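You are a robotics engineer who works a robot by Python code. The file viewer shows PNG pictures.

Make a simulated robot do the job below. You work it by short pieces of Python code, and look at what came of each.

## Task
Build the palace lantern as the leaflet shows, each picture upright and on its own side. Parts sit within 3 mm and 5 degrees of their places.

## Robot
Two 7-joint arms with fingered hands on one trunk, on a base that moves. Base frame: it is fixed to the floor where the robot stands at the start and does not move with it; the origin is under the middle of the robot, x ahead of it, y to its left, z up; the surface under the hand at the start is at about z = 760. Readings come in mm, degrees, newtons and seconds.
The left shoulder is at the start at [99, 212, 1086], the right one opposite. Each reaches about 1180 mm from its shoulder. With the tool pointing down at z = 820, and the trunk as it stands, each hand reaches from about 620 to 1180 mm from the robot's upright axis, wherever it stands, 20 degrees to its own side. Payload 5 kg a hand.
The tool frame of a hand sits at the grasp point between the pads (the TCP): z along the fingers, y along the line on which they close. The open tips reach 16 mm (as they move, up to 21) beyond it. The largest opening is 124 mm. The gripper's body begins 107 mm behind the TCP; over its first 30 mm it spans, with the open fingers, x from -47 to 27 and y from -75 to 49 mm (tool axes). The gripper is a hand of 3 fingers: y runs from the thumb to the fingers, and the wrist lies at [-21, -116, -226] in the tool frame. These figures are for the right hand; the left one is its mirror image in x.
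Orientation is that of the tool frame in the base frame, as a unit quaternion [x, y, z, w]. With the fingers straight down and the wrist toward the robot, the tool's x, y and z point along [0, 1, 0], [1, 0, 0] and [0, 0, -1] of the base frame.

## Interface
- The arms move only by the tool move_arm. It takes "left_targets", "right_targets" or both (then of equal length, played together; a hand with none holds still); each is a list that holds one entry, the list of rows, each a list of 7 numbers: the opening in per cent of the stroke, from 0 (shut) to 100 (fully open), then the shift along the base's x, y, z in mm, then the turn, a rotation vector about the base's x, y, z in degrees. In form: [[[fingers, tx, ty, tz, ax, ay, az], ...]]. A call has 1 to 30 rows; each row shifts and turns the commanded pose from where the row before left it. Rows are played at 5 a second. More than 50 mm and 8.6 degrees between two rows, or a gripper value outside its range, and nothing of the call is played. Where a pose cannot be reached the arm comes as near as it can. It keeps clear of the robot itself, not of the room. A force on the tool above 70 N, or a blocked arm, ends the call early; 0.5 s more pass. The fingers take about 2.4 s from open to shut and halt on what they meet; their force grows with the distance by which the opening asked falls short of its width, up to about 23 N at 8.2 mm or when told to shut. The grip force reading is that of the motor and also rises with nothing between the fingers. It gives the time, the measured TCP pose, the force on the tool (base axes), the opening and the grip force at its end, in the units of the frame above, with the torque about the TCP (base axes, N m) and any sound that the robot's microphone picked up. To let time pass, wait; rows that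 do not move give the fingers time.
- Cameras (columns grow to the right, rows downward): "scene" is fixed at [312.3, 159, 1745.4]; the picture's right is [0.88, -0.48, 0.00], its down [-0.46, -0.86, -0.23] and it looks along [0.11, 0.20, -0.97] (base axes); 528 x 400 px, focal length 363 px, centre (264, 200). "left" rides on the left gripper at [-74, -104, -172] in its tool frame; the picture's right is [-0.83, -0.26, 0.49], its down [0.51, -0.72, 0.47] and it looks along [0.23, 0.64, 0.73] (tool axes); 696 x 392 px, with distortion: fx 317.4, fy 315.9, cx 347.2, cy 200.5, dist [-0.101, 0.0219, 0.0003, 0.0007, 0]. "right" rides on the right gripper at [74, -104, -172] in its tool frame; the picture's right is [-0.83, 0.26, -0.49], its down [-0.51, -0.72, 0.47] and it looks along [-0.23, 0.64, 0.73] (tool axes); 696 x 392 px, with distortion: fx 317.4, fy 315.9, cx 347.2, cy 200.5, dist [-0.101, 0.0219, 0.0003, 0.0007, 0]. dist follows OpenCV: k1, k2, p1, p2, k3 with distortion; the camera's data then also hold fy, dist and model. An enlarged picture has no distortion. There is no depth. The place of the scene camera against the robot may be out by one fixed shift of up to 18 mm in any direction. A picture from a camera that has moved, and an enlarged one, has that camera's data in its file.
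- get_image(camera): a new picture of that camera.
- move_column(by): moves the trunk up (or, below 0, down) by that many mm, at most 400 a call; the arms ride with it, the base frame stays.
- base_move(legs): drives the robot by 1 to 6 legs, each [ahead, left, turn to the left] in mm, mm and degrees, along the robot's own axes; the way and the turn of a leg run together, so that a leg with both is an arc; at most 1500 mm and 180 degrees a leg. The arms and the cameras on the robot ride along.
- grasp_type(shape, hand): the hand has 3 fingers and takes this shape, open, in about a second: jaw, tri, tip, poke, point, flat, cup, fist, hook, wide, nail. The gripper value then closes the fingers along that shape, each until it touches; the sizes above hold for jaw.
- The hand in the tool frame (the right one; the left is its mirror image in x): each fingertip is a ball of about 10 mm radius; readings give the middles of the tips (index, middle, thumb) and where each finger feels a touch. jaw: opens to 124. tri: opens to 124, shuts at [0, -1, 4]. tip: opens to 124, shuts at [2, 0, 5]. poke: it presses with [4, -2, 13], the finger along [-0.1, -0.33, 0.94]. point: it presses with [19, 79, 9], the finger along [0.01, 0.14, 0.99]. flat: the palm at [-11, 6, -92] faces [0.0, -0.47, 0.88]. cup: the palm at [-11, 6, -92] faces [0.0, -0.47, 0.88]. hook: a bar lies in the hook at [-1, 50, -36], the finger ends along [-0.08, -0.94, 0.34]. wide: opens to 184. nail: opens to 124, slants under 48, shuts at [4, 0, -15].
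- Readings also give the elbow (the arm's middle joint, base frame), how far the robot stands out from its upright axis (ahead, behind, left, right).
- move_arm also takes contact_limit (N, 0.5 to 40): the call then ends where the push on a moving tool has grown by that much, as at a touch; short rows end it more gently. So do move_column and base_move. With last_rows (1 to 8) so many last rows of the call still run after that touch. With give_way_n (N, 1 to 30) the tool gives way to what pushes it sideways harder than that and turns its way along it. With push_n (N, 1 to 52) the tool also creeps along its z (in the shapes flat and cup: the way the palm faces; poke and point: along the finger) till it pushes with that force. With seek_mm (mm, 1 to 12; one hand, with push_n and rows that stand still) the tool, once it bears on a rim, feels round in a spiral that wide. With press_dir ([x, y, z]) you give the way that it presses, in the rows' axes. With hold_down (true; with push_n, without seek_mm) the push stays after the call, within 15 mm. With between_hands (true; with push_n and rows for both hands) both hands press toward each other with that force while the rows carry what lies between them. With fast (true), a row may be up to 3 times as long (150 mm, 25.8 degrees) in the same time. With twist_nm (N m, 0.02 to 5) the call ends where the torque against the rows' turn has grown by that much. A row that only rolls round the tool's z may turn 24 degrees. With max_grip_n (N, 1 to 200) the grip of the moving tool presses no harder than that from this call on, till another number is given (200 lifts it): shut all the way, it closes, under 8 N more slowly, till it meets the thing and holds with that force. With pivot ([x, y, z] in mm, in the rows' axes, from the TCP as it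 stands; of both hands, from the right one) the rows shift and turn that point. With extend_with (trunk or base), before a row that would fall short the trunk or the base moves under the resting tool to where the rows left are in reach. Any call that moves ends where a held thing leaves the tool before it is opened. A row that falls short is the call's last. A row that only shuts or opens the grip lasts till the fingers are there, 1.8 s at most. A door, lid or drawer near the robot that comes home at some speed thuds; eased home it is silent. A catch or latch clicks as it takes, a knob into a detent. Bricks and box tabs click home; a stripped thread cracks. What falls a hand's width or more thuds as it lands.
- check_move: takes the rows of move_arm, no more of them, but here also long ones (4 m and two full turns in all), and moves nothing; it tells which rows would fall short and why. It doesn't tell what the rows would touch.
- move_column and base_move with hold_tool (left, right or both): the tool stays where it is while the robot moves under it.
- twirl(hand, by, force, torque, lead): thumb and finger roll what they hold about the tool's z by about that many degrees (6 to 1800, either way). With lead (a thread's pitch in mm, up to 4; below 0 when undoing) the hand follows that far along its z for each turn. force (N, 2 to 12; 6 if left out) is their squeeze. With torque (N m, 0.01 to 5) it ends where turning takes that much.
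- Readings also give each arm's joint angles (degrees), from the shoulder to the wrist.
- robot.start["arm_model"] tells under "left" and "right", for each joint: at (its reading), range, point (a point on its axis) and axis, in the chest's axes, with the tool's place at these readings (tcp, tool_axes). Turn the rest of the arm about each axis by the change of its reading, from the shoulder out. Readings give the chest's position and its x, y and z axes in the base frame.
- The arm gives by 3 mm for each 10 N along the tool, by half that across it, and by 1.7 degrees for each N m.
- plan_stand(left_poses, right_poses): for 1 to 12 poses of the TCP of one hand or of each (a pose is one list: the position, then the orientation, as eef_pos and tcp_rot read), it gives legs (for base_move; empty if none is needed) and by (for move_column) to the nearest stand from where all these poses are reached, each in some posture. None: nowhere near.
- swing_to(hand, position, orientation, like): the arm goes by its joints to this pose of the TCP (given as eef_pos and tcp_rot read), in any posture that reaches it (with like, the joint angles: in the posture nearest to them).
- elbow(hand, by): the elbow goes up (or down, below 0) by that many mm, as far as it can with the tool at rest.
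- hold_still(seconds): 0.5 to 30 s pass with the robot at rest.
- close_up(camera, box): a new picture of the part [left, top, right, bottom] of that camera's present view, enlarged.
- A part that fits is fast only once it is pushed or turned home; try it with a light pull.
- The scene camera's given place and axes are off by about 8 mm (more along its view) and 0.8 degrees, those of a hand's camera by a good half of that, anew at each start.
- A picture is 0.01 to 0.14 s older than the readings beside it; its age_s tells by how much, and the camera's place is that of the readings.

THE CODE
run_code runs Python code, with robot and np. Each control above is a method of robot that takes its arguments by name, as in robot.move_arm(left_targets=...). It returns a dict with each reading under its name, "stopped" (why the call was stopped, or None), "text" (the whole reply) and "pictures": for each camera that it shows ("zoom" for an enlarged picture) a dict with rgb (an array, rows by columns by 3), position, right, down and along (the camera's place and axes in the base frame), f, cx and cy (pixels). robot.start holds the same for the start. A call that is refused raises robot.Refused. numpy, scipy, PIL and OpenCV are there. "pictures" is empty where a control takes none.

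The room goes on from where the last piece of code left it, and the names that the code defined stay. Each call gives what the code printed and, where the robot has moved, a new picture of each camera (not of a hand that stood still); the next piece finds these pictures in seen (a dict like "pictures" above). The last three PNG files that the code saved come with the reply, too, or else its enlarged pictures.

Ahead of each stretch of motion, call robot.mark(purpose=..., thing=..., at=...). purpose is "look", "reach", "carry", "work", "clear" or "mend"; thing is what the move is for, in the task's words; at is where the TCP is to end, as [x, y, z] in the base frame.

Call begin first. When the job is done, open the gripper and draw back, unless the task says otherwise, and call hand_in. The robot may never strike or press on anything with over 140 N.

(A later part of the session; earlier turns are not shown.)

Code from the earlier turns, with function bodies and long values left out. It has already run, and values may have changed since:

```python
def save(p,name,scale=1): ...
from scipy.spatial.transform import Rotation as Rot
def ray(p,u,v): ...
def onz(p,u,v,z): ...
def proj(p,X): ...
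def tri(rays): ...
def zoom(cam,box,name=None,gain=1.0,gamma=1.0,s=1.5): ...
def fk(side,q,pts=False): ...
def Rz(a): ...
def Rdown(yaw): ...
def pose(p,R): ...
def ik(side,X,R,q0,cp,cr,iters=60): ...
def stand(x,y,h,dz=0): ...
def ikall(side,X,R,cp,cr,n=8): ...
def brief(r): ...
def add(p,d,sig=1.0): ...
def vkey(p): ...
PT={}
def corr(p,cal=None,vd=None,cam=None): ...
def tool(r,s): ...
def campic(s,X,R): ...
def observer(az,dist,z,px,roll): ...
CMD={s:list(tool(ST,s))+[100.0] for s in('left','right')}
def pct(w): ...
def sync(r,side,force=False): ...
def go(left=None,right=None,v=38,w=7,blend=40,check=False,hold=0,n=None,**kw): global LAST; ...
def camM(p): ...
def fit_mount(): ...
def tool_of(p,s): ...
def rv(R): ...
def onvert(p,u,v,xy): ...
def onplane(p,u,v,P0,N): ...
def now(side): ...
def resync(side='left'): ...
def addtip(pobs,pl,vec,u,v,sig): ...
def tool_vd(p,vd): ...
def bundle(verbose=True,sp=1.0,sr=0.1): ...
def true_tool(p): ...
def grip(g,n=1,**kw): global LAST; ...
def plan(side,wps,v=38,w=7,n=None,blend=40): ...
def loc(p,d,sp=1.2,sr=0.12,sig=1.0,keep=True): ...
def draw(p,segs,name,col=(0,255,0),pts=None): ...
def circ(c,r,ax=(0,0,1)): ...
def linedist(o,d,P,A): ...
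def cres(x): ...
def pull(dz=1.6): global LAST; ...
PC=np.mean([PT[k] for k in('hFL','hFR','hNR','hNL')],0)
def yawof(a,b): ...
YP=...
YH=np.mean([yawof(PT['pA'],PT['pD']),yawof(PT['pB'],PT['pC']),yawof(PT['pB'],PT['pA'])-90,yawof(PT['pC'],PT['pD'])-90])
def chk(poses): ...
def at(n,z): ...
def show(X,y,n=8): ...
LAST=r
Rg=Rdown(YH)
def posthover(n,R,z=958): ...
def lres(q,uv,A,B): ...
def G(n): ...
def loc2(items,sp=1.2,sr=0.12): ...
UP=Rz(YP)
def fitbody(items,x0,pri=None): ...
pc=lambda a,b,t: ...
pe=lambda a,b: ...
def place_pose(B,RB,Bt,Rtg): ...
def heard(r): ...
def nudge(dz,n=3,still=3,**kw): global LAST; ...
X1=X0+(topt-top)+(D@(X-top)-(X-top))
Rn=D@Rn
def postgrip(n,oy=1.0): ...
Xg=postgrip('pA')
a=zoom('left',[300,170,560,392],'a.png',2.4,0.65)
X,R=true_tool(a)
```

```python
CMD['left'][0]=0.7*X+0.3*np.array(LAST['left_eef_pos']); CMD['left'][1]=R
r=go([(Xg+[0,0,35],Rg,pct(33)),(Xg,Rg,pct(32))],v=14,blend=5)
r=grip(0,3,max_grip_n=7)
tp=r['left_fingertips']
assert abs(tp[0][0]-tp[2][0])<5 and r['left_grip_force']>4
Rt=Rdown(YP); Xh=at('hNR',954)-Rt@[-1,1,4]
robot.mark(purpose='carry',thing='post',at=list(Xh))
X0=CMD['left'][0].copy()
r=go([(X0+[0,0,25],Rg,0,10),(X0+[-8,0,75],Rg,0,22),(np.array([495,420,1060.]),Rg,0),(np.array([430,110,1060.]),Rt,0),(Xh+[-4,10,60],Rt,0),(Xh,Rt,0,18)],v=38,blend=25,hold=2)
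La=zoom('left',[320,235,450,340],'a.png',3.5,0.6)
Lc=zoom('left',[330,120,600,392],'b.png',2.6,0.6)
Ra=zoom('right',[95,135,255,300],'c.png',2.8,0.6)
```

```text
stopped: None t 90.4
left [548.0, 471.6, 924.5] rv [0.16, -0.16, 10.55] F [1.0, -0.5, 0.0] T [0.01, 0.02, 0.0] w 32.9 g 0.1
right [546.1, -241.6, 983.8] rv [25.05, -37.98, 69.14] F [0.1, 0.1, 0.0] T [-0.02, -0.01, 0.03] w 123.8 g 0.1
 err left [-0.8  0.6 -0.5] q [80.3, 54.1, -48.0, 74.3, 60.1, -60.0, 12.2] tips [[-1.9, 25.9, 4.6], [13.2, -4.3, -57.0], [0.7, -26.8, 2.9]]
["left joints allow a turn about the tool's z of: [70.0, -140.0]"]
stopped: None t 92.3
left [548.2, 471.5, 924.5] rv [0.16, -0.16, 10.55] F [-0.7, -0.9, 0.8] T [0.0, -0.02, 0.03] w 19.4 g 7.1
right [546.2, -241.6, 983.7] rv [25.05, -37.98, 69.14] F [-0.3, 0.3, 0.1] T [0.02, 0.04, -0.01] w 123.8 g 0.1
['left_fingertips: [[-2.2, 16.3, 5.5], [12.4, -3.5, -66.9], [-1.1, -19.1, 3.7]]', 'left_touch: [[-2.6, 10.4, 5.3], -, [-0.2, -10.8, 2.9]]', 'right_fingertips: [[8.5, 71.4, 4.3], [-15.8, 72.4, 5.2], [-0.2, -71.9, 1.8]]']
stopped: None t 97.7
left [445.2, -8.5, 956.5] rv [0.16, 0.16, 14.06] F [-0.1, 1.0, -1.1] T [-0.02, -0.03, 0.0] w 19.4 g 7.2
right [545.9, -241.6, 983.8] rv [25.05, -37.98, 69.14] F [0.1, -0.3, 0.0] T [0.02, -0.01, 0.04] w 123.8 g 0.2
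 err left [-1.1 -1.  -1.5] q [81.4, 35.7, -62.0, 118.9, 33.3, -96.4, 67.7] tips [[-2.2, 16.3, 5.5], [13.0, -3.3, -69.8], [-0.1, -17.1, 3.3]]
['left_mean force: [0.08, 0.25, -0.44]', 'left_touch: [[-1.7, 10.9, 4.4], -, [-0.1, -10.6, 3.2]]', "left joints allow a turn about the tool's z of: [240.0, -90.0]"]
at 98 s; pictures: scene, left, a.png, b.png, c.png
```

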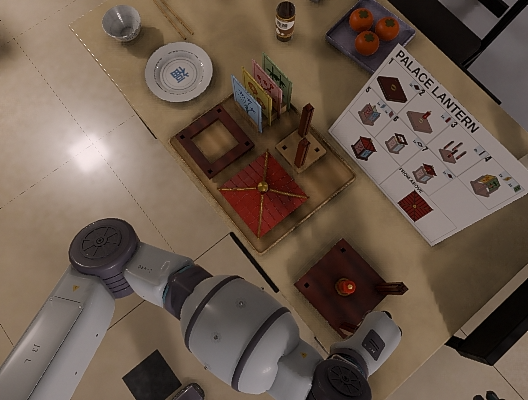

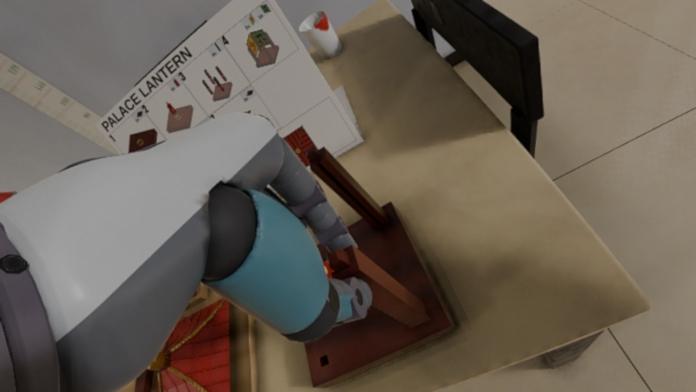

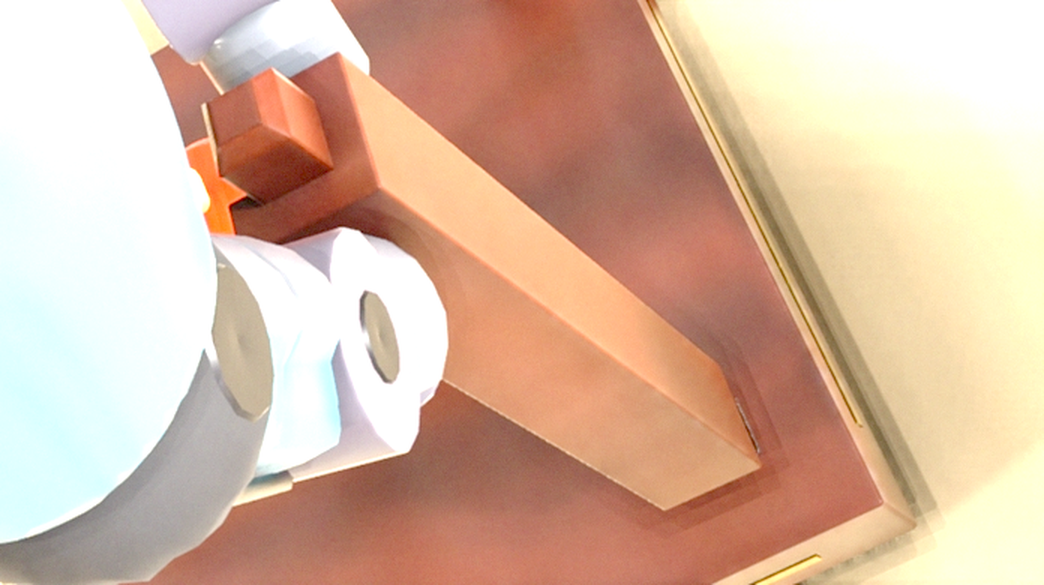

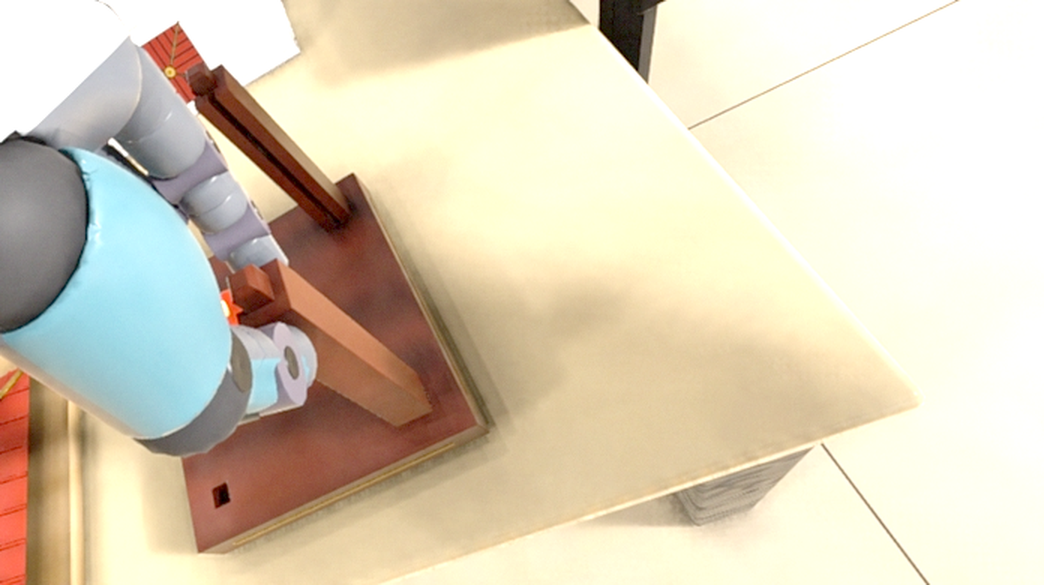

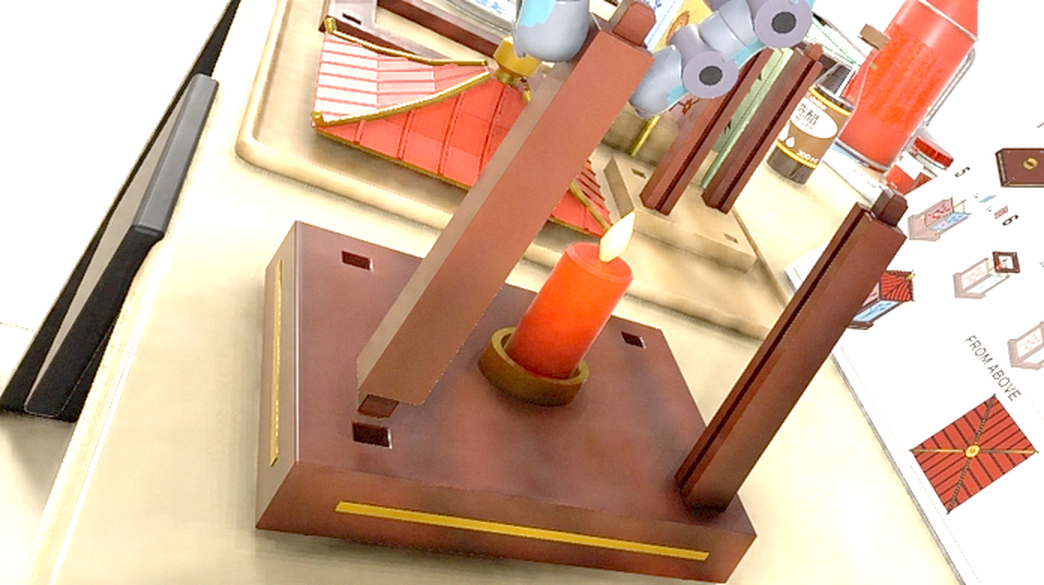

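```python
Rz_=zoom('right',[100,225,160,285],'a.png',3.0,0.6)
loc2([(Ra,'cNL',(297,221)),(Ra,'hNL',(357.5,260.5)),(Ra,'hNR',(371.5,435)),(Ra,'hFL',(632.5,339.5)),(Ra,'cFR',(755,535)),(Ra,'cNR',(298,461)),(Ra,'cFL',(660,329))])
loc2([(La,'cNR',(884,503)),(Lc,'cFR',(353,173)),(Lc,'hNL',(221.5,495)),(Lc,'cNL',(198,551)),(La,('cNR','cFR'),(637,0)),(La,('cNR','cNL'),(712,583))])
PRI=[9,9,9,9,9,9,.05,.3]
B,RB,ex=fitbody([(La,pc(1,-1,1),(339,53)),(La,pc(-1,-1,1),(381,189)),(La,pc(-1,-1,0),(761,465)),(La,pc(-1,1,0),(666,510)),(La,pc(1,-1,0),(719,366)),(La,pe(-1,1),(443,380)),
 (Ra,pc(-1,-1,0),(358,388)),(Ra,pc(1,-1,0),(419,405)),(Ra,pc(-1,1,0),(357,359)),(Ra,pc(1,-1,1),(654,58)),(Ra,pc(-1,-1,1),(600,32))],np.r_[at('hNR',815),0,0,0,9.75,150],pri=PRI)
print(PT['hNR'])
def postsegs(B,RB):
    h=9.75; S=[]
    for z,hh in((0,h),(150,h),(-10.5,5),(160.5,5)): S.append([B+RB@[a_*hh,b_*hh,z] for a_,b_ in((1,1),(1,-1),(-1,-1),(-1,1),(1,1))])
    return S
draw(Rz_,postsegs(B,RB),'b.png')
```

```text
loc right [0.44, -1.53, 0.97, -0.01, -0.07, -0.01] res [-0.4, -1.0, -0.7, 0.2, 0.0, -0.1, -0.1, 0.5, 1.2, -0.3, 0.0, 0.3, 0.7, 0.4]
loc left [0.46, -0.32, 1.07, -0.01, -0.05, 0.04] res [-0.0, -0.0, 0.7, -1.1, -0.0, -0.1, 0.1, 1.8, -0.2, 0.3]
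fit [443.39, -8.24, 814.17, 1.01, 1.22, -0.8, 9.75, 150.03] 
 sd [0.12, 0.15, 0.26, 0.06, 0.07, 0.35, 0.04, 0.25] 
 res [-0.2, 0.5, -0.0, -0.2, 0.9, 2.1, -0.0, 0.2, -0.3, 0.6, 0.7, 1.3, 2.2, 1.9, -0.4, 1.3, -0.5, 0.1, 1.4, -0.5, -1.4, -0.5, 0.0, -0.1, 0.1, 0.1, -0.1, 0.1, 0.1]
[447.5  -8.3 792.3]
at 98 s; pictures: a.png, b.png
```

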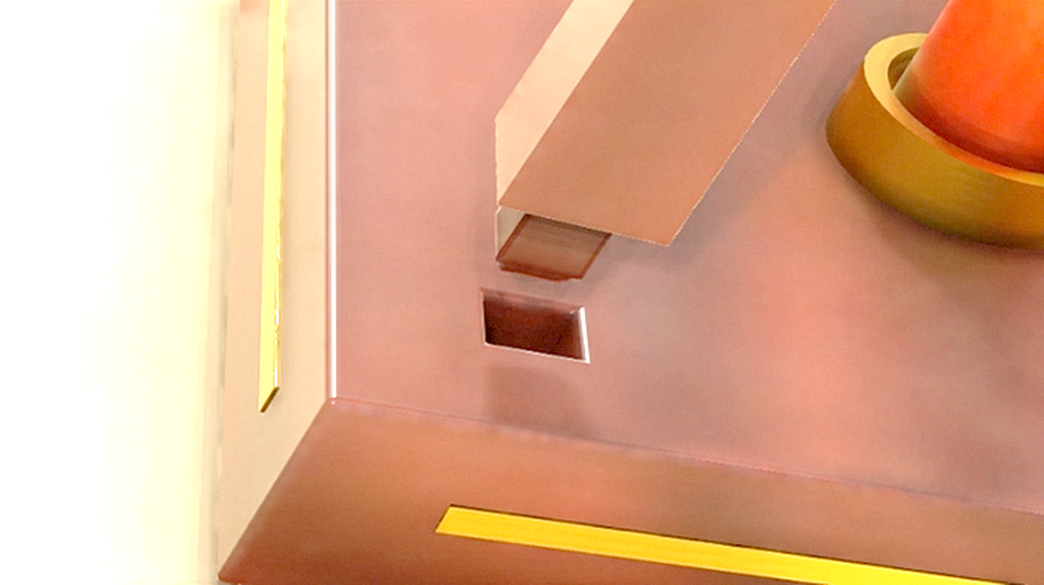

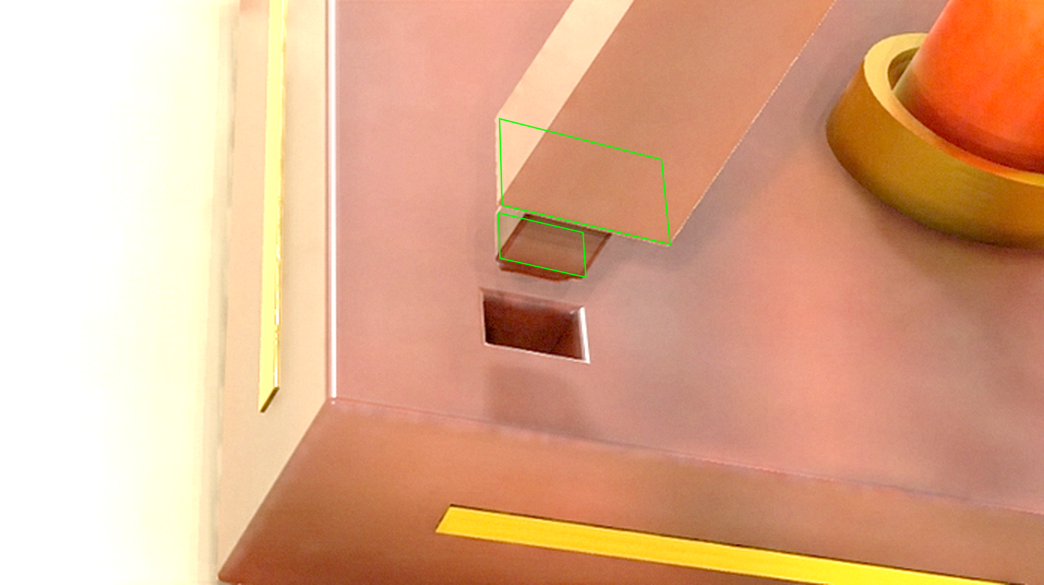

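```python
def insert_post(n,B,RB):
    Xn,Rn=place_pose(B,RB,at(n,PC[2]+0.3),UP); print(Xn,rv(Rn))
    robot.mark(purpose='carry',thing='post',at=list(Xn))
    r=go([(Xn+[0,0,16],Rn,0,3),(Xn+[0,0,-3],Rn,0,3.5)],v=3,blend=1,hold=2,contact_limit=12)
    return Xn,Rn
Xn,Rn=insert_post('hNR',B,RB)
Rz_=zoom('right',[100,225,160,285],None,2.4,0.6)
loc2([(Rz_,'cNR',(333,401))])
draw(Rz_,postsegs(at('hNR',PC[2]),UP)[:1],'b.png')
```

```text
[446.9  -5.8 936.5] [-0.85, -1.34, 14.8]
stopped: None t 100.3
left [446.4, -5.3, 934.3] rv [-0.81, -1.3, 14.79] F [0.3, 0.8, 4.4] T [0.01, 0.01, 0.04] w 18.9 g 6.7
right [545.7, -241.6, 983.8] rv [25.05, -37.98, 69.14] F [0.2, 1.2, -0.3] T [-0.01, -0.03, 0.0] w 123.8 g 0.1
 err left [-0.5  0.5  0.8] q [79.5, 36.7, -63.0, 119.0, 30.4, -93.4, 69.4] tips [[-2.2, 16.3, 5.5], [12.9, -3.3, -70.5], [-1.4, -17.9, 2.9]]
['left_mean force: [-0.19, 0.57, 3.13]', 'left_touch: [[-2.6, 10.5, 3.5], -, [-1.3, -11.0, 3.2]]', "left joints allow a turn about the tool's z of: [240.0, -90.0]"]
loc right [0.7, -0.15, -0.18, -0.02, -0.03, -0.04] res [0.0, 0.0]
at 100 s; pictures: scene, left, b.png
```

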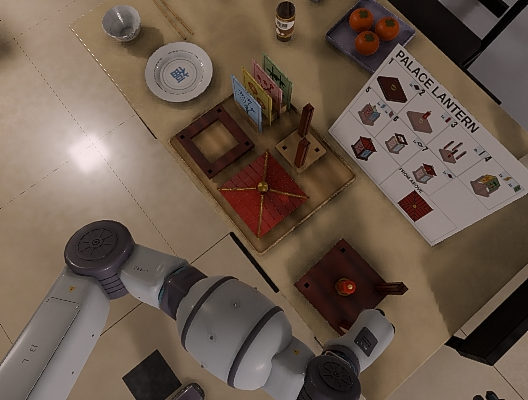

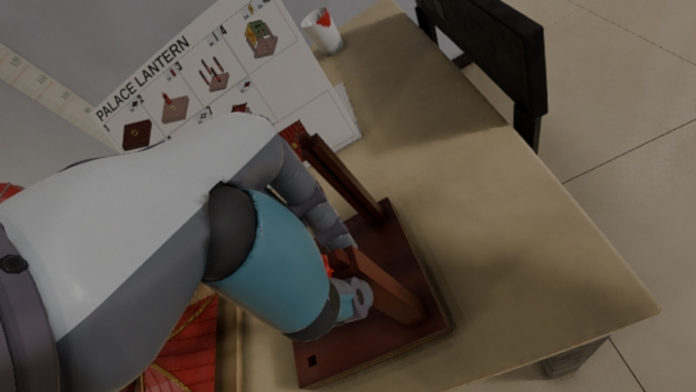

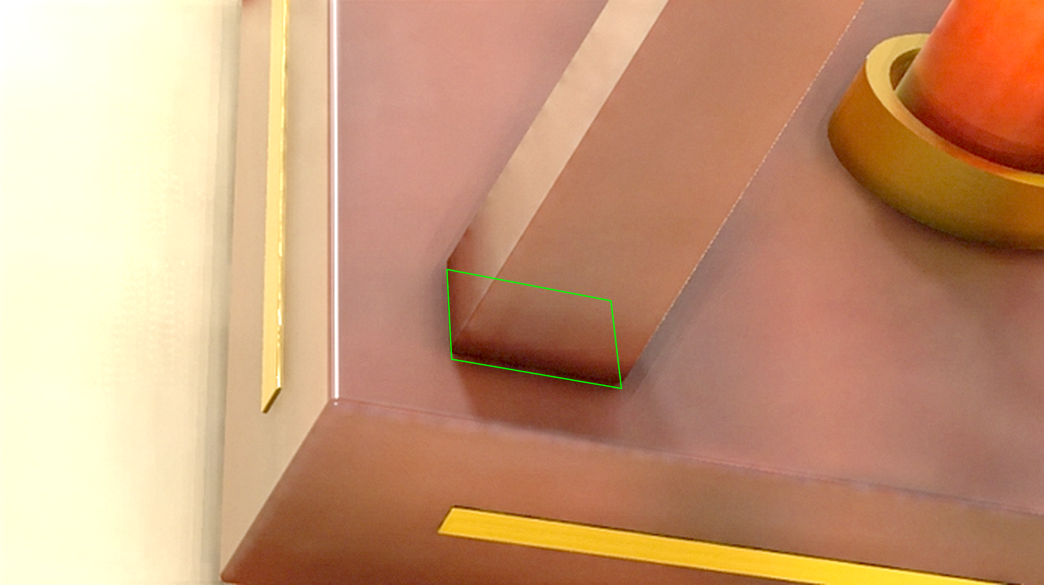

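```python
def release_and_go(wps,thing,g=30,**kw):
    X0,Rn=CMD['left'][0].copy(),CMD['left'][1]
    robot.mark(purpose='clear',thing=thing,at=list(X0+[0,0,55]))
    grip(pct(g),1)
    return X0,Rn
X0,Rn=release_and_go(None,'post')
Xg=postgrip('pD',0)
robot.mark(purpose='reach',thing='post',at=list(Xg))
r=go([(X0+[0,0,58],Rn,pct(30),20),(X0+[15,50,85],Rn,pct(33)),(Xg+[-8,-40,90],Rg,pct(33)),(Xg+[0,0,45],Rg,pct(33),20)],v=42,blend=22,hold=2)
a=zoom('left',[300,170,560,392],'a.png',2.4,0.65)
```

```text
stopped: None t 101.8
left [445.6, -6.2, 931.3] rv [-0.73, -1.22, 15.27] F [0.1, 0.1, 0.2] T [0.01, -0.01, -0.02] w 30.8 g 0.1
right [545.8, -241.6, 983.9] rv [25.05, -37.98, 69.14] F [0.5, 0.0, 0.5] T [0.02, -0.02, 0.02] w 123.8 g 0.1
['left_fingertips: [[-1.9, 23.9, 5.6], [11.5, -4.7, -62.6], [-0.2, -24.9, 3.2]]', 'right_fingertips: [[8.5, 71.4, 4.3], [-15.8, 72.4, 5.2], [-0.2, -71.9, 1.8]]']
stopped: None t 106.4
left [613.8, 482.8, 969.8] rv [0.32, 0.0, 10.87] F [0.4, 0.1, -0.7] T [0.0, 0.01, 0.0] w 34.8 g 0.0
right [545.9, -241.6, 983.9] rv [25.05, -37.98, 69.14] F [-0.8, 0.2, -0.5] T [0.01, 0.0, -0.02] w 123.8 g 0.0
 err left [-0.   0.1 -0.2] q [89.5, 46.1, -49.3, 60.4, 60.2, -62.5, 5.8] tips [[-1.5, 27.4, 5.1], [12.7, -4.4, -56.9], [0.0, -27.0, 3.5]]
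['left_mean force: [-0.09, 0.03, -0.22]', "left joints allow a turn about the tool's z of: [50.0, -110.0]"]
at 106 s; pictures: scene, left, a.png
```

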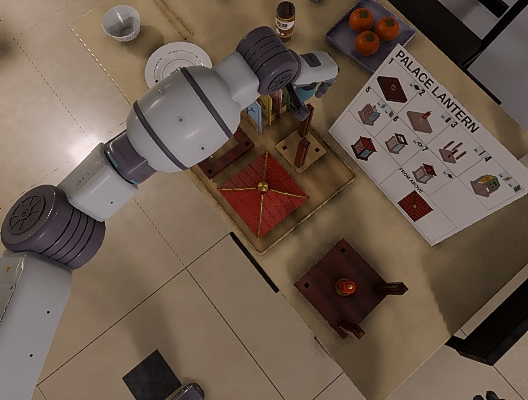

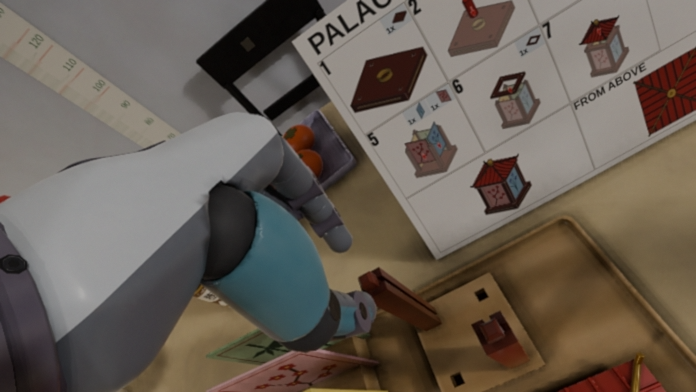

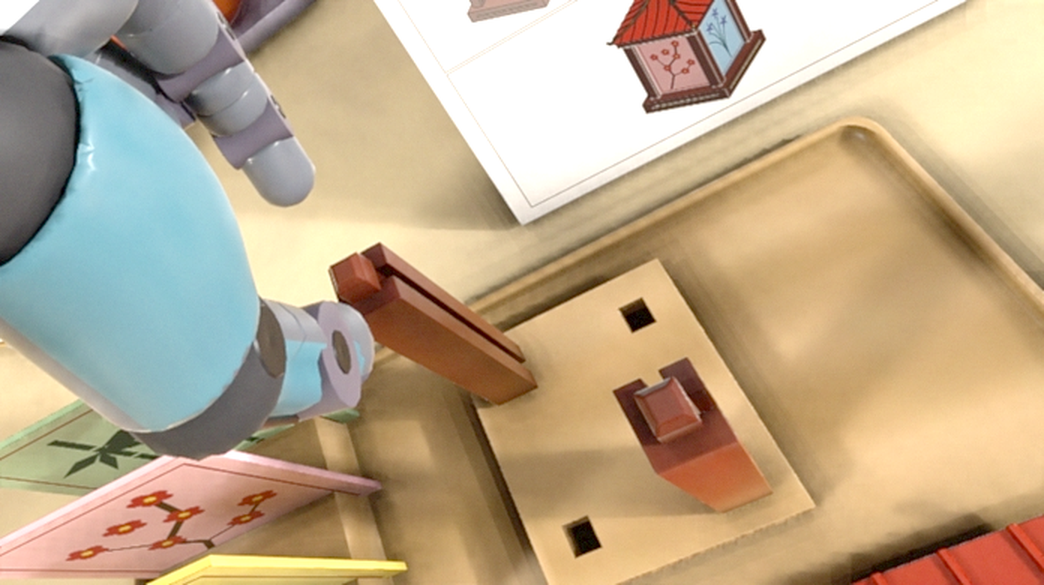

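```python
loc(a,dict(pD=(345,274),pB=(662,407),holdFR=(658,259),holdNR=(814,507),yTR=(204,556)),sig=1.5,keep=False)
X,R=true_tool(a); print(X,rv(R),CMD['left'][0])
assert np.linalg.norm(X[:2]-CMD['left'][0][:2])<2.5
r=go([(Xg,Rg,pct(32))],v=14)
r=grip(0,3,max_grip_n=7)
tp=r['left_fingertips']
assert abs(tp[0][0]-tp[2][0])<5 and r['left_grip_force']>4
Rt=Rdown(YP-90); Xh=at('hFL',955)-Rt@[-1,-1,4]
robot.mark(purpose='carry',thing='post',at=list(Xh))
X0=CMD['left'][0].copy()
r=go([(X0+[0,0,25],Rg,0,10),(X0+[0,0,58],Rg,0,20),(X0+[16,-80,70],Rdown(YH-15),0),(Xh+[12,40,32],Rt,0),(Xh,Rt,0,15)],v=32,w=6.5,blend=22,hold=2)
La=zoom('left',[320,235,450,340],'a.png',3.0,0.6)
Lc=zoom('left',[330,160,696,392],'b.png',2.6,0.6)
Ra=zoom('right',[95,125,290,300],'c.png',2.8,0.6)
```

```text
loc left [1.19, 0.16, -0.92, 0.03, 0.01, 0.04] res [-0.8, -1.4, -0.1, -0.7, -0.4, 1.1, -0.8, 0.6, 2.0, 0.9]
[614.7 483.4 969. ] [0.3, -0.14, 10.86] [613.8 482.7 970. ]
stopped: None t 108.0
left [613.4, 481.8, 924.0] rv [0.32, 0.0, 10.71] F [0.7, 0.1, 0.3] T [0.0, 0.0, 0.02] w 33.7 g 0.1
right [545.9, -241.5, 983.8] rv [25.05, -37.98, 69.14] F [0.2, 0.6, -0.5] T [-0.02, 0.06, 0.03] w 123.8 g 0.1
 err left [-0.4 -0.9 -1. ] q [87.1, 45.6, -50.4, 59.1, 60.3, -58.7, 5.6] tips [[-1.5, 27.4, 5.1], [12.8, -4.6, -57.2], [0.0, -27.0, 3.5]]
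["left joints allow a turn about the tool's z of: [50.0, -110.0]"]
stopped: None t 109.7
left [613.2, 481.8, 923.8] rv [0.32, 0.0, 10.87] F [0.1, 0.0, 0.3] T [0.01, 0.01, 0.0] w 18.5 g 7.0
right [545.9, -241.5, 983.8] rv [25.05, -37.98, 69.14] F [-0.2, 0.2, 0.4] T [0.03, -0.01, -0.03] w 123.8 g 0.1
['left_fingertips: [[-1.7, 16.5, 4.4], [12.9, -3.7, -63.3], [-0.4, -19.0, 2.8]]', 'left_touch: [[-2.2, 9.0, 5.0], -, [-0.2, -10.1, 2.6]]', 'right_fingertips: [[8.5, 71.4, 4.3], [-15.8, 72.4, 5.2], [-0.2, -71.9, 1.8]]']
stopped: None t 115.0
left [543.3, 147.4, 959.1] rv [-0.17, 0.0, -75.75] F [0.5, 0.1, 0.0] T [0.04, 0.01, 0.02] w 18.1 g 7.2
right [545.9, -241.6, 983.9] rv [25.05, -37.98, 69.14] F [0.4, 0.3, 0.6] T [0.01, -0.01, 0.02] w 123.8 g 0.0
 err left [-0.2 -1.3  0.1] q [86.5, 36.5, -49.8, 75.2, 93.5, -84.5, -57.6] tips [[-1.7, 16.5, 4.4], [12.3, -3.4, -70.2], [-0.6, -18.7, 2.9]]
['left_mean force: [-0.5, -0.32, -0.96]', 'left_touch: [[-2.5, 9.8, 5.2], -, [-1.2, -10.5, 3.4]]', "left joints allow a turn about the tool's z of: [120.0, -220.0]"]
at 115 s; pictures: scene, left, a.png, b.png, c.png
```

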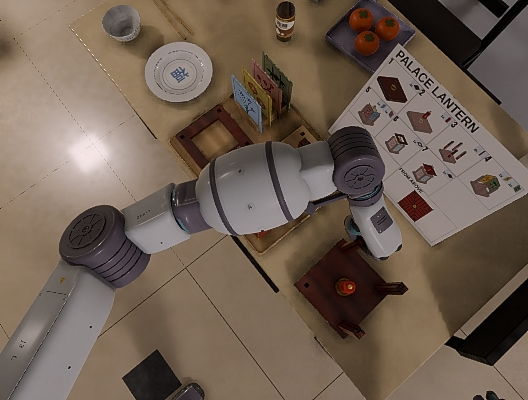

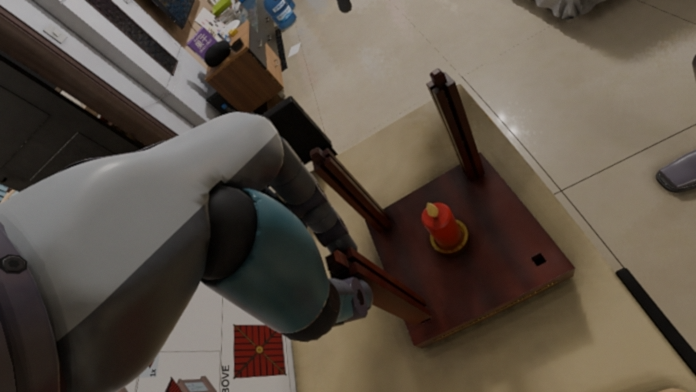

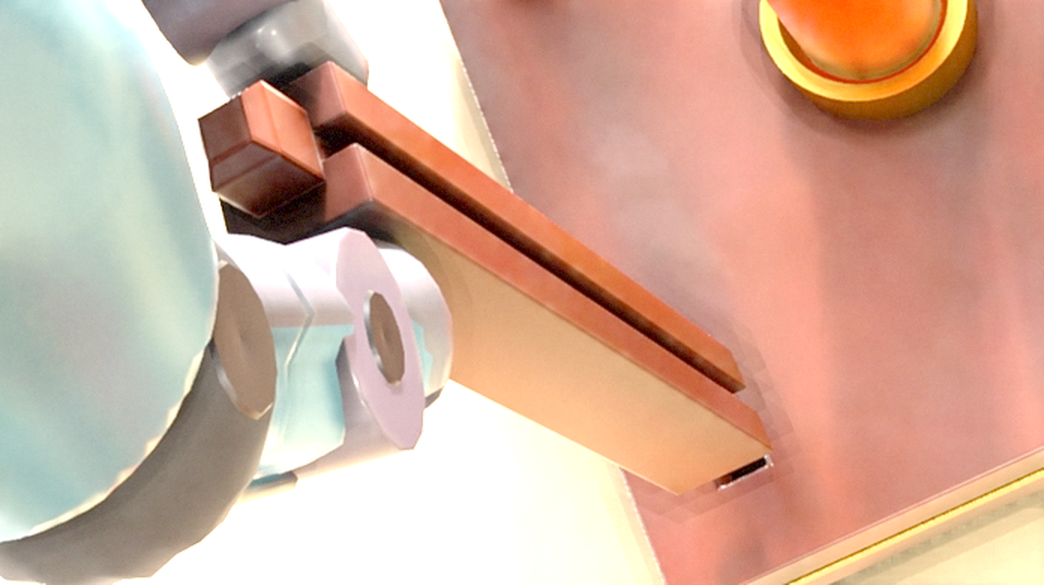

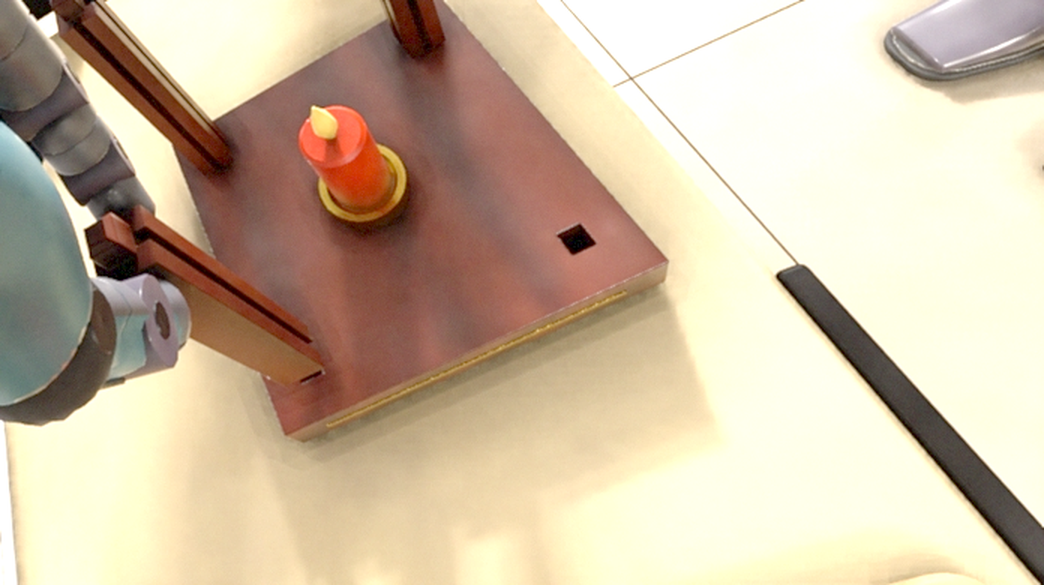

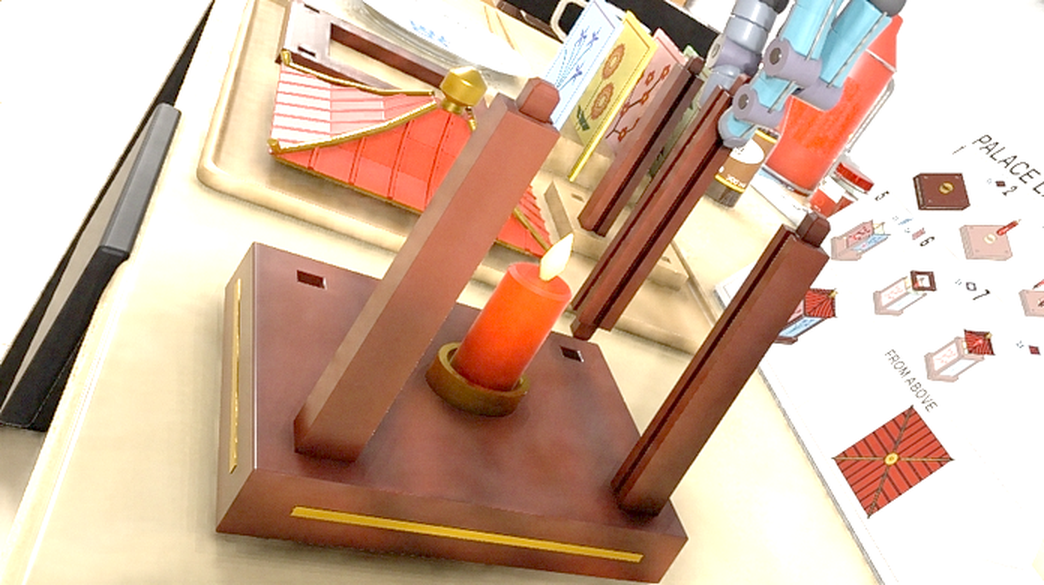

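```python
Rb=zoom('right',[180,150,280,245],'a.png',2.6,0.6)
```

```text
at 115 s; pictures: a.png
```

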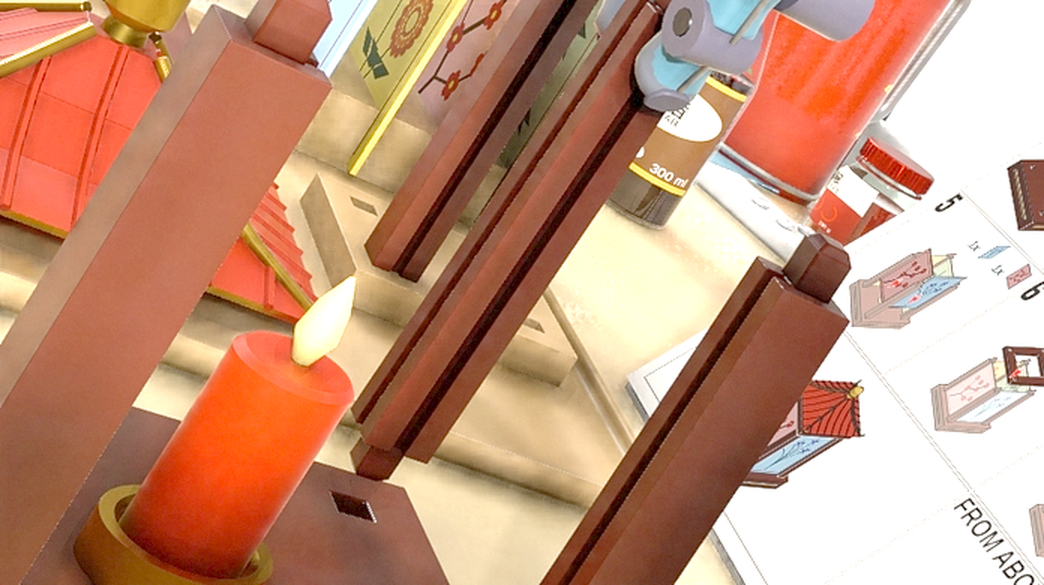

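```python
loc2([(Ra,'cNL',(254,242)),(Ra,'hNL',(311.5,279.5)),(Rb,'hFL',(354,507)),(Ra,'cFR',(688,538)),(Ra,'cNR',(255,469)),(Rb,'cFL',(404,487))])
loc2([(Lc,'cNL',(668,261)),(Lc,'hNL',(576.5,239)),(Lc,'cFL',(285,434)),(La,('cFL','cFR'),(440,0)),(La,('cFL','cFR'),(664,583)),(Lc,('cNR','cNL'),(443,0)),(Lc,('cNR','cFR'),(385,20)),(Lc,('cNR','cFR'),(213,121))])
B,RB,ex=fitbody([(La,pc(-1,-1,1),(329,61)),(La,pc(-1,1,1),(373,199)),(La,pc(-1,1,0),(772,449)),(La,pc(1,1,0),(679,495)),(La,pc(-1,-1,0),(730,351)),(La,pe(1,1),(450,378)),
 (Rb,pc(1,-1,0),(428,463)),(Rb,pc(-1,1,0),(349,407)),(Rb,pc(-1,-1,0),(366,445)),(Rb,pe(1,-1),(658,122)),(Rb,pe(-1,1),(421,303))],np.r_[at('hFL',815),0,0,0,9.75,150],pri=PRI)
print(PT['hFL']); draw(Rb,postsegs(B,RB),'b.png')
```

```text
loc right [0.82, -0.03, -0.05, -0.04, 0.01, 0.01] res [0.2, -0.9, -0.4, 0.0, -0.9, -0.2, 0.4, -0.1, 0.6, 0.4, 0.3, 0.6]
loc left [-0.45, 1.2, 0.63, 0.01, -0.01, 0.13] res [0.9, -0.1, -0.2, 0.5, -1.1, 0.1, -1.5, 1.5, 0.2, -0.2, 0.6]
fit [539.71, 149.77, 816.7, 0.05, 1.15, -0.11, 9.74, 150.05] 
 sd [0.11, 0.11, 0.19, 0.08, 0.07, 0.37, 0.04, 0.27] 
 res [0.2, 0.6, 0.2, -1.2, 0.9, 0.8, -0.5, -0.5, -1.8, -0.8, -1.3, -1.5, 0.0, 0.7, 1.5, -1.2, -2.6, 0.3, -0.1, -0.3, 0.0, 0.2, 0.0, 0.1, -0.0, -0.2, 0.2]
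[542.3 149.4 792.3]
at 115 s; pictures: b.png
```

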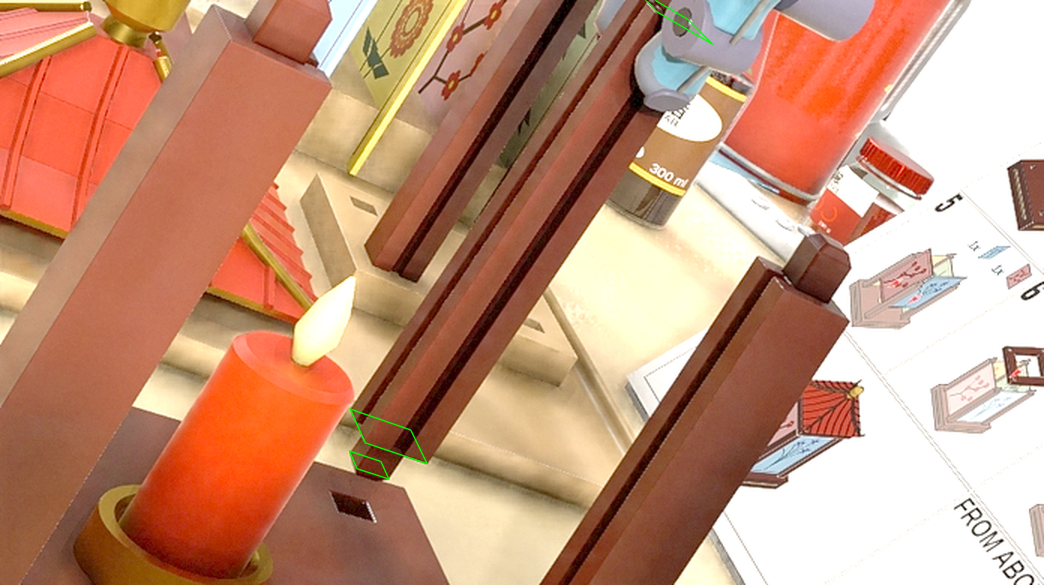

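```python
Xn,Rn=insert_post('hFL',B,RB)
Rb=zoom('right',[180,190,240,250],None,2.6,0.6)
draw(Rb,postsegs(at('hFL',PC[2]),UP)[:1],'b.png',pts=[PT['cFL']])
```

```text
[543.3 147.8 935. ] [0.94, -0.8, -75.9]
stopped: None t 117.8
left [541.5, 147.7, 933.0] rv [0.87, -0.87, -75.75] F [0.8, 0.1, 0.5] T [0.0, 0.02, 0.01] w 18.9 g 7.2
right [545.7, -241.6, 983.8] rv [25.05, -37.98, 69.14] F [0.2, 0.1, -0.7] T [0.02, 0.03, 0.01] w 123.8 g 0.0
 err left [-1.8 -0.1  1. ] q [84.5, 37.0, -50.5, 75.8, 92.7, -81.5, -59.3] tips [[-1.8, 15.8, 4.2], [12.3, -3.4, -70.2], [-0.2, -19.4, 3.7]]
['left_mean force: [0.51, -0.44, 2.04]', 'left_touch: [[-2.1, 9.7, 4.8], -, [0.5, -10.0, 3.3]]', "left joints allow a turn about the tool's z of: [120.0, -210.0]"]
at 118 s; pictures: scene, left, b.png
```

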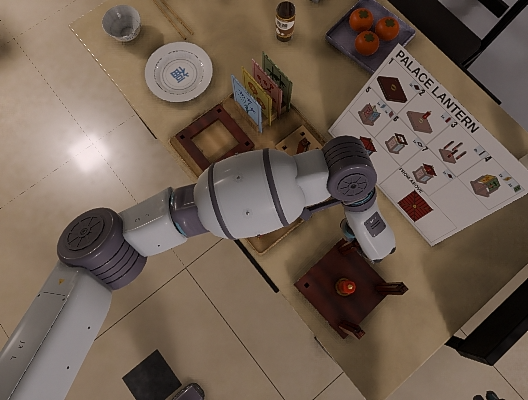

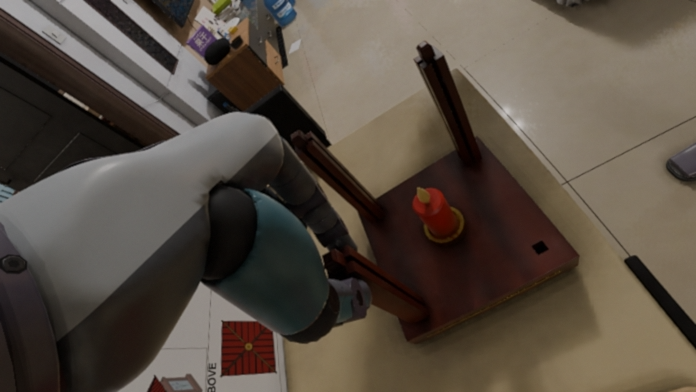

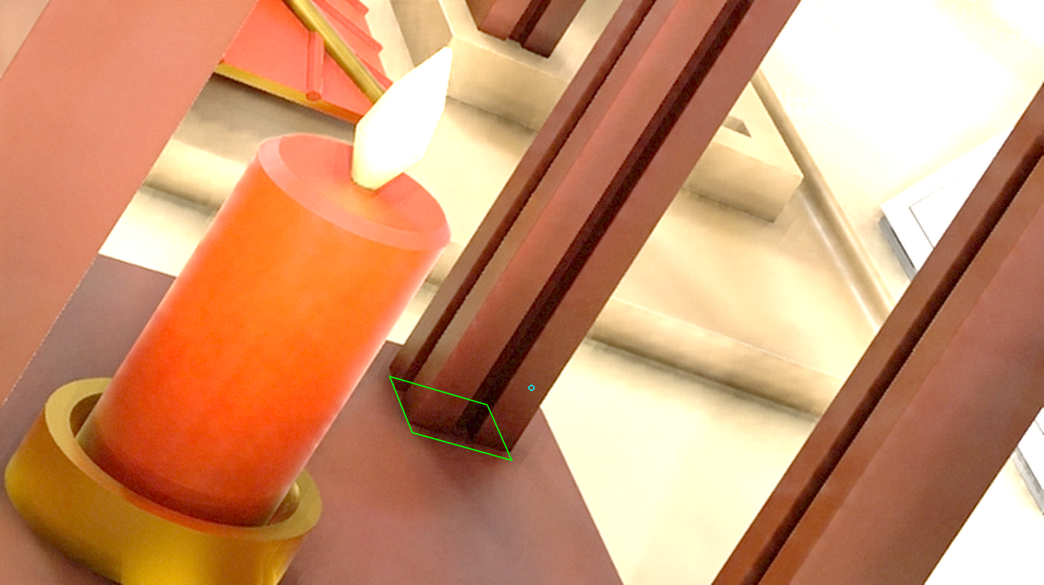

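```python
X0,Rn=release_and_go(None,'post')
Xg=postgrip('pB',0)
robot.mark(purpose='reach',thing='post',at=list(Xg))
r=go([(X0+[0,0,55],Rn,pct(30),20),(X0+[3,40,75],Rz(10)@Rn,pct(33)),(Xg+[-3,-25,75],Rg,pct(33)),(Xg+[0,0,45],Rg,pct(33),20)],v=40,blend=22,hold=2)
a=zoom('left',[300,170,560,392],'a.png',2.4,0.65)
```

```text
stopped: None t 119.3
left [542.8, 147.6, 932.3] rv [0.87, -0.87, -75.75] F [-0.4, -0.4, -0.2] T [0.0, 0.02, 0.0] w 30.0 g 0.0
right [545.9, -241.6, 983.9] rv [25.05, -37.98, 69.14] F [-0.2, -0.8, 0.2] T [0.01, 0.02, 0.01] w 123.8 g 0.0
['left_fingertips: [[-3.0, 25.1, 5.3], [12.2, -3.4, -59.0], [0.1, -26.4, 2.3]]', 'right_fingertips: [[8.5, 71.4, 4.3], [-15.8, 72.4, 5.2], [-0.2, -71.9, 1.8]]']
stopped: None t 123.9
left [558.8, 408.3, 970.1] rv [0.0, 0.0, 10.55] F [-1.2, -0.3, 0.3] T [0.0, -0.01, 0.01] w 32.1 g 0.0
right [545.9, -241.6, 983.9] rv [25.05, -37.98, 69.14] F [0.0, -0.3, 0.8] T [-0.04, 0.03, -0.02] w 123.8 g 0.0
 err left [-2.1 -2.2  0.1] q [82.9, 52.5, -48.3, 80.7, 56.7, -66.2, 19.6] tips [[-2.2, 25.9, 4.7], [11.3, -3.9, -56.7], [0.2, -27.4, 3.9]]
['left_mean force: [-0.29, 0.12, 0.07]', "left joints allow a turn about the tool's z of: [90.0, -150.0]"]
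at 124 s; pictures: scene, left, a.png
```

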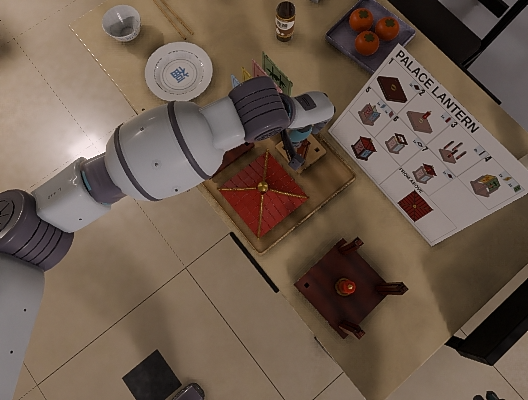

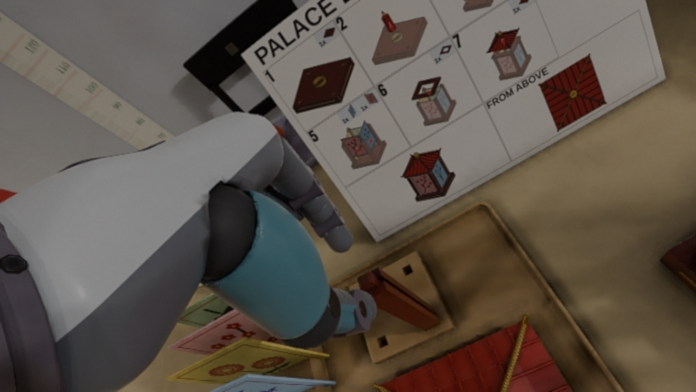

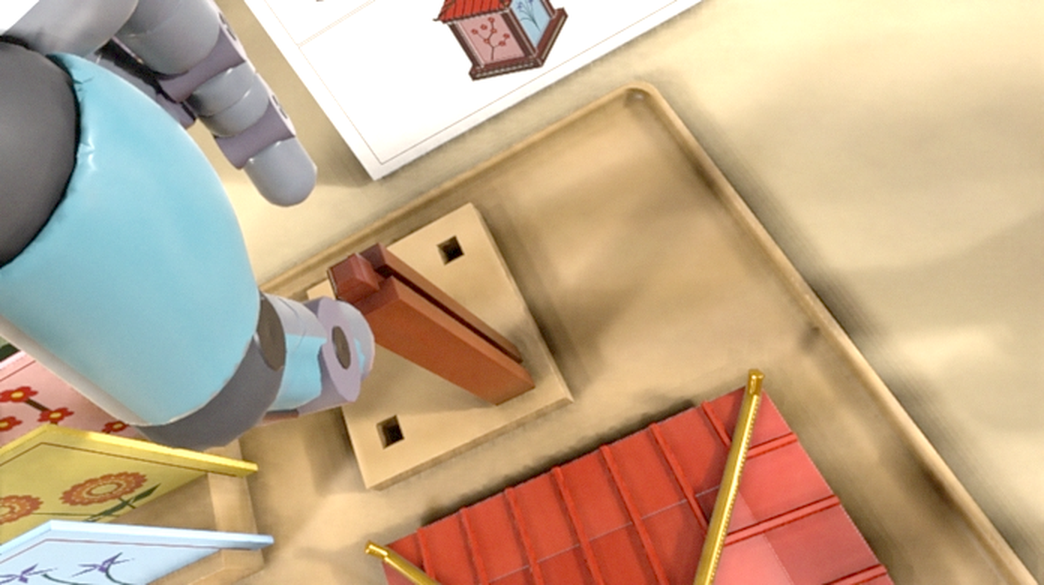

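```python
r=go([(Xg,Rg,pct(32))],v=14)
r=grip(0,3,max_grip_n=7)
tp=r['left_fingertips']
assert abs(tp[0][0]-tp[2][0])<5 and r['left_grip_force']>4
Rt=Rot.from_rotvec(UP@[0,-1.0,0],degrees=True).as_matrix()@Rdown(YP); Xh=at('hNL',954)-Rt@[-1,-1,4]
robot.mark(purpose='carry',thing='post',at=list(Xh))
X0=CMD['left'][0].copy()
r=go([(X0+[0,0,25],Rg,0,10),(X0+[0,-5,85],Rg,0,22),(X0+[-25,-70,100],Rg,0),(Xh+[15,35,45],Rt,0),(Xh,Rt,0,16)],v=34,blend=22,hold=2)
La=zoom('left',[320,235,450,340],'a.png',2.6,0.6)
Lc=zoom('left',[330,90,640,392],'b.png',2.6,0.6)
Ra=zoom('right',[95,125,290,300],'c.png',2.8,0.6)
```

```text
stopped: None t 125.5
left [560.5, 408.8, 925.1] rv [0.0, 0.0, 10.55] F [0.4, 0.0, -0.3] T [-0.02, -0.01, 0.06] w 32.1 g 0.1
right [545.9, -241.6, 983.9] rv [25.05, -37.98, 69.14] F [0.2, 1.1, -0.3] T [0.01, -0.01, -0.02] w 123.8 g 0.1
 err left [-0.4 -1.7  0.1] q [79.8, 51.8, -48.5, 79.4, 55.3, -62.7, 19.5] tips [[-2.2, 25.9, 4.7], [11.3, -3.9, -56.7], [0.2, -27.4, 3.9]]
["left joints allow a turn about the tool's z of: [90.0, -140.0]"]
stopped: None t 127.4
left [560.4, 408.9, 925.0] rv [0.0, 0.0, 10.55] F [0.2, 1.0, -0.2] T [0.01, 0.03, -0.03] w 15.0 g 7.5
right [545.9, -241.5, 983.8] rv [25.05, -37.98, 69.14] F [0.3, 0.0, -0.2] T [0.0, -0.01, 0.02] w 123.8 g 0.0
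['left_fingertips: [[-3.0, 18.6, 5.7], [12.0, -4.3, -68.6], [-0.2, -16.2, 4.7]]', 'left_touch: [[-1.8, 11.1, 5.2], -, [-0.3, -8.5, 4.2]]', 'right_fingertips: [[8.5, 71.4, 4.3], [-15.8, 72.4, 5.2], [-0.2, -71.9, 1.8]]']
stopped: None t 131.9
left [417.0, 119.0, 956.6] rv [0.33, -0.65, 14.22] F [0.0, -0.2, -0.2] T [0.01, -0.01, -0.04] w 15.0 g 7.1
right [545.8, -241.6, 983.9] rv [25.05, -37.98, 69.14] F [0.1, 0.3, 0.1] T [0.01, 0.03, 0.03] w 123.8 g 0.1
 err left [ 0.3 -0.2 -1.4] q [75.4, 50.6, -54.2, 122.8, 37.6, -87.6, 60.6] tips [[-3.0, 18.6, 5.7], [11.8, -3.1, -70.9], [-0.2, -16.2, 4.7]]
['left_mean force: [-0.02, 0.05, -0.4]', 'left_touch: [[-1.9, 10.4, 4.7], -, [-0.2, -9.4, 3.9]]', "left joints allow a turn about the tool's z of: [230.0, -100.0]"]
at 132 s; pictures: scene, left, a.png, b.png, c.png
```

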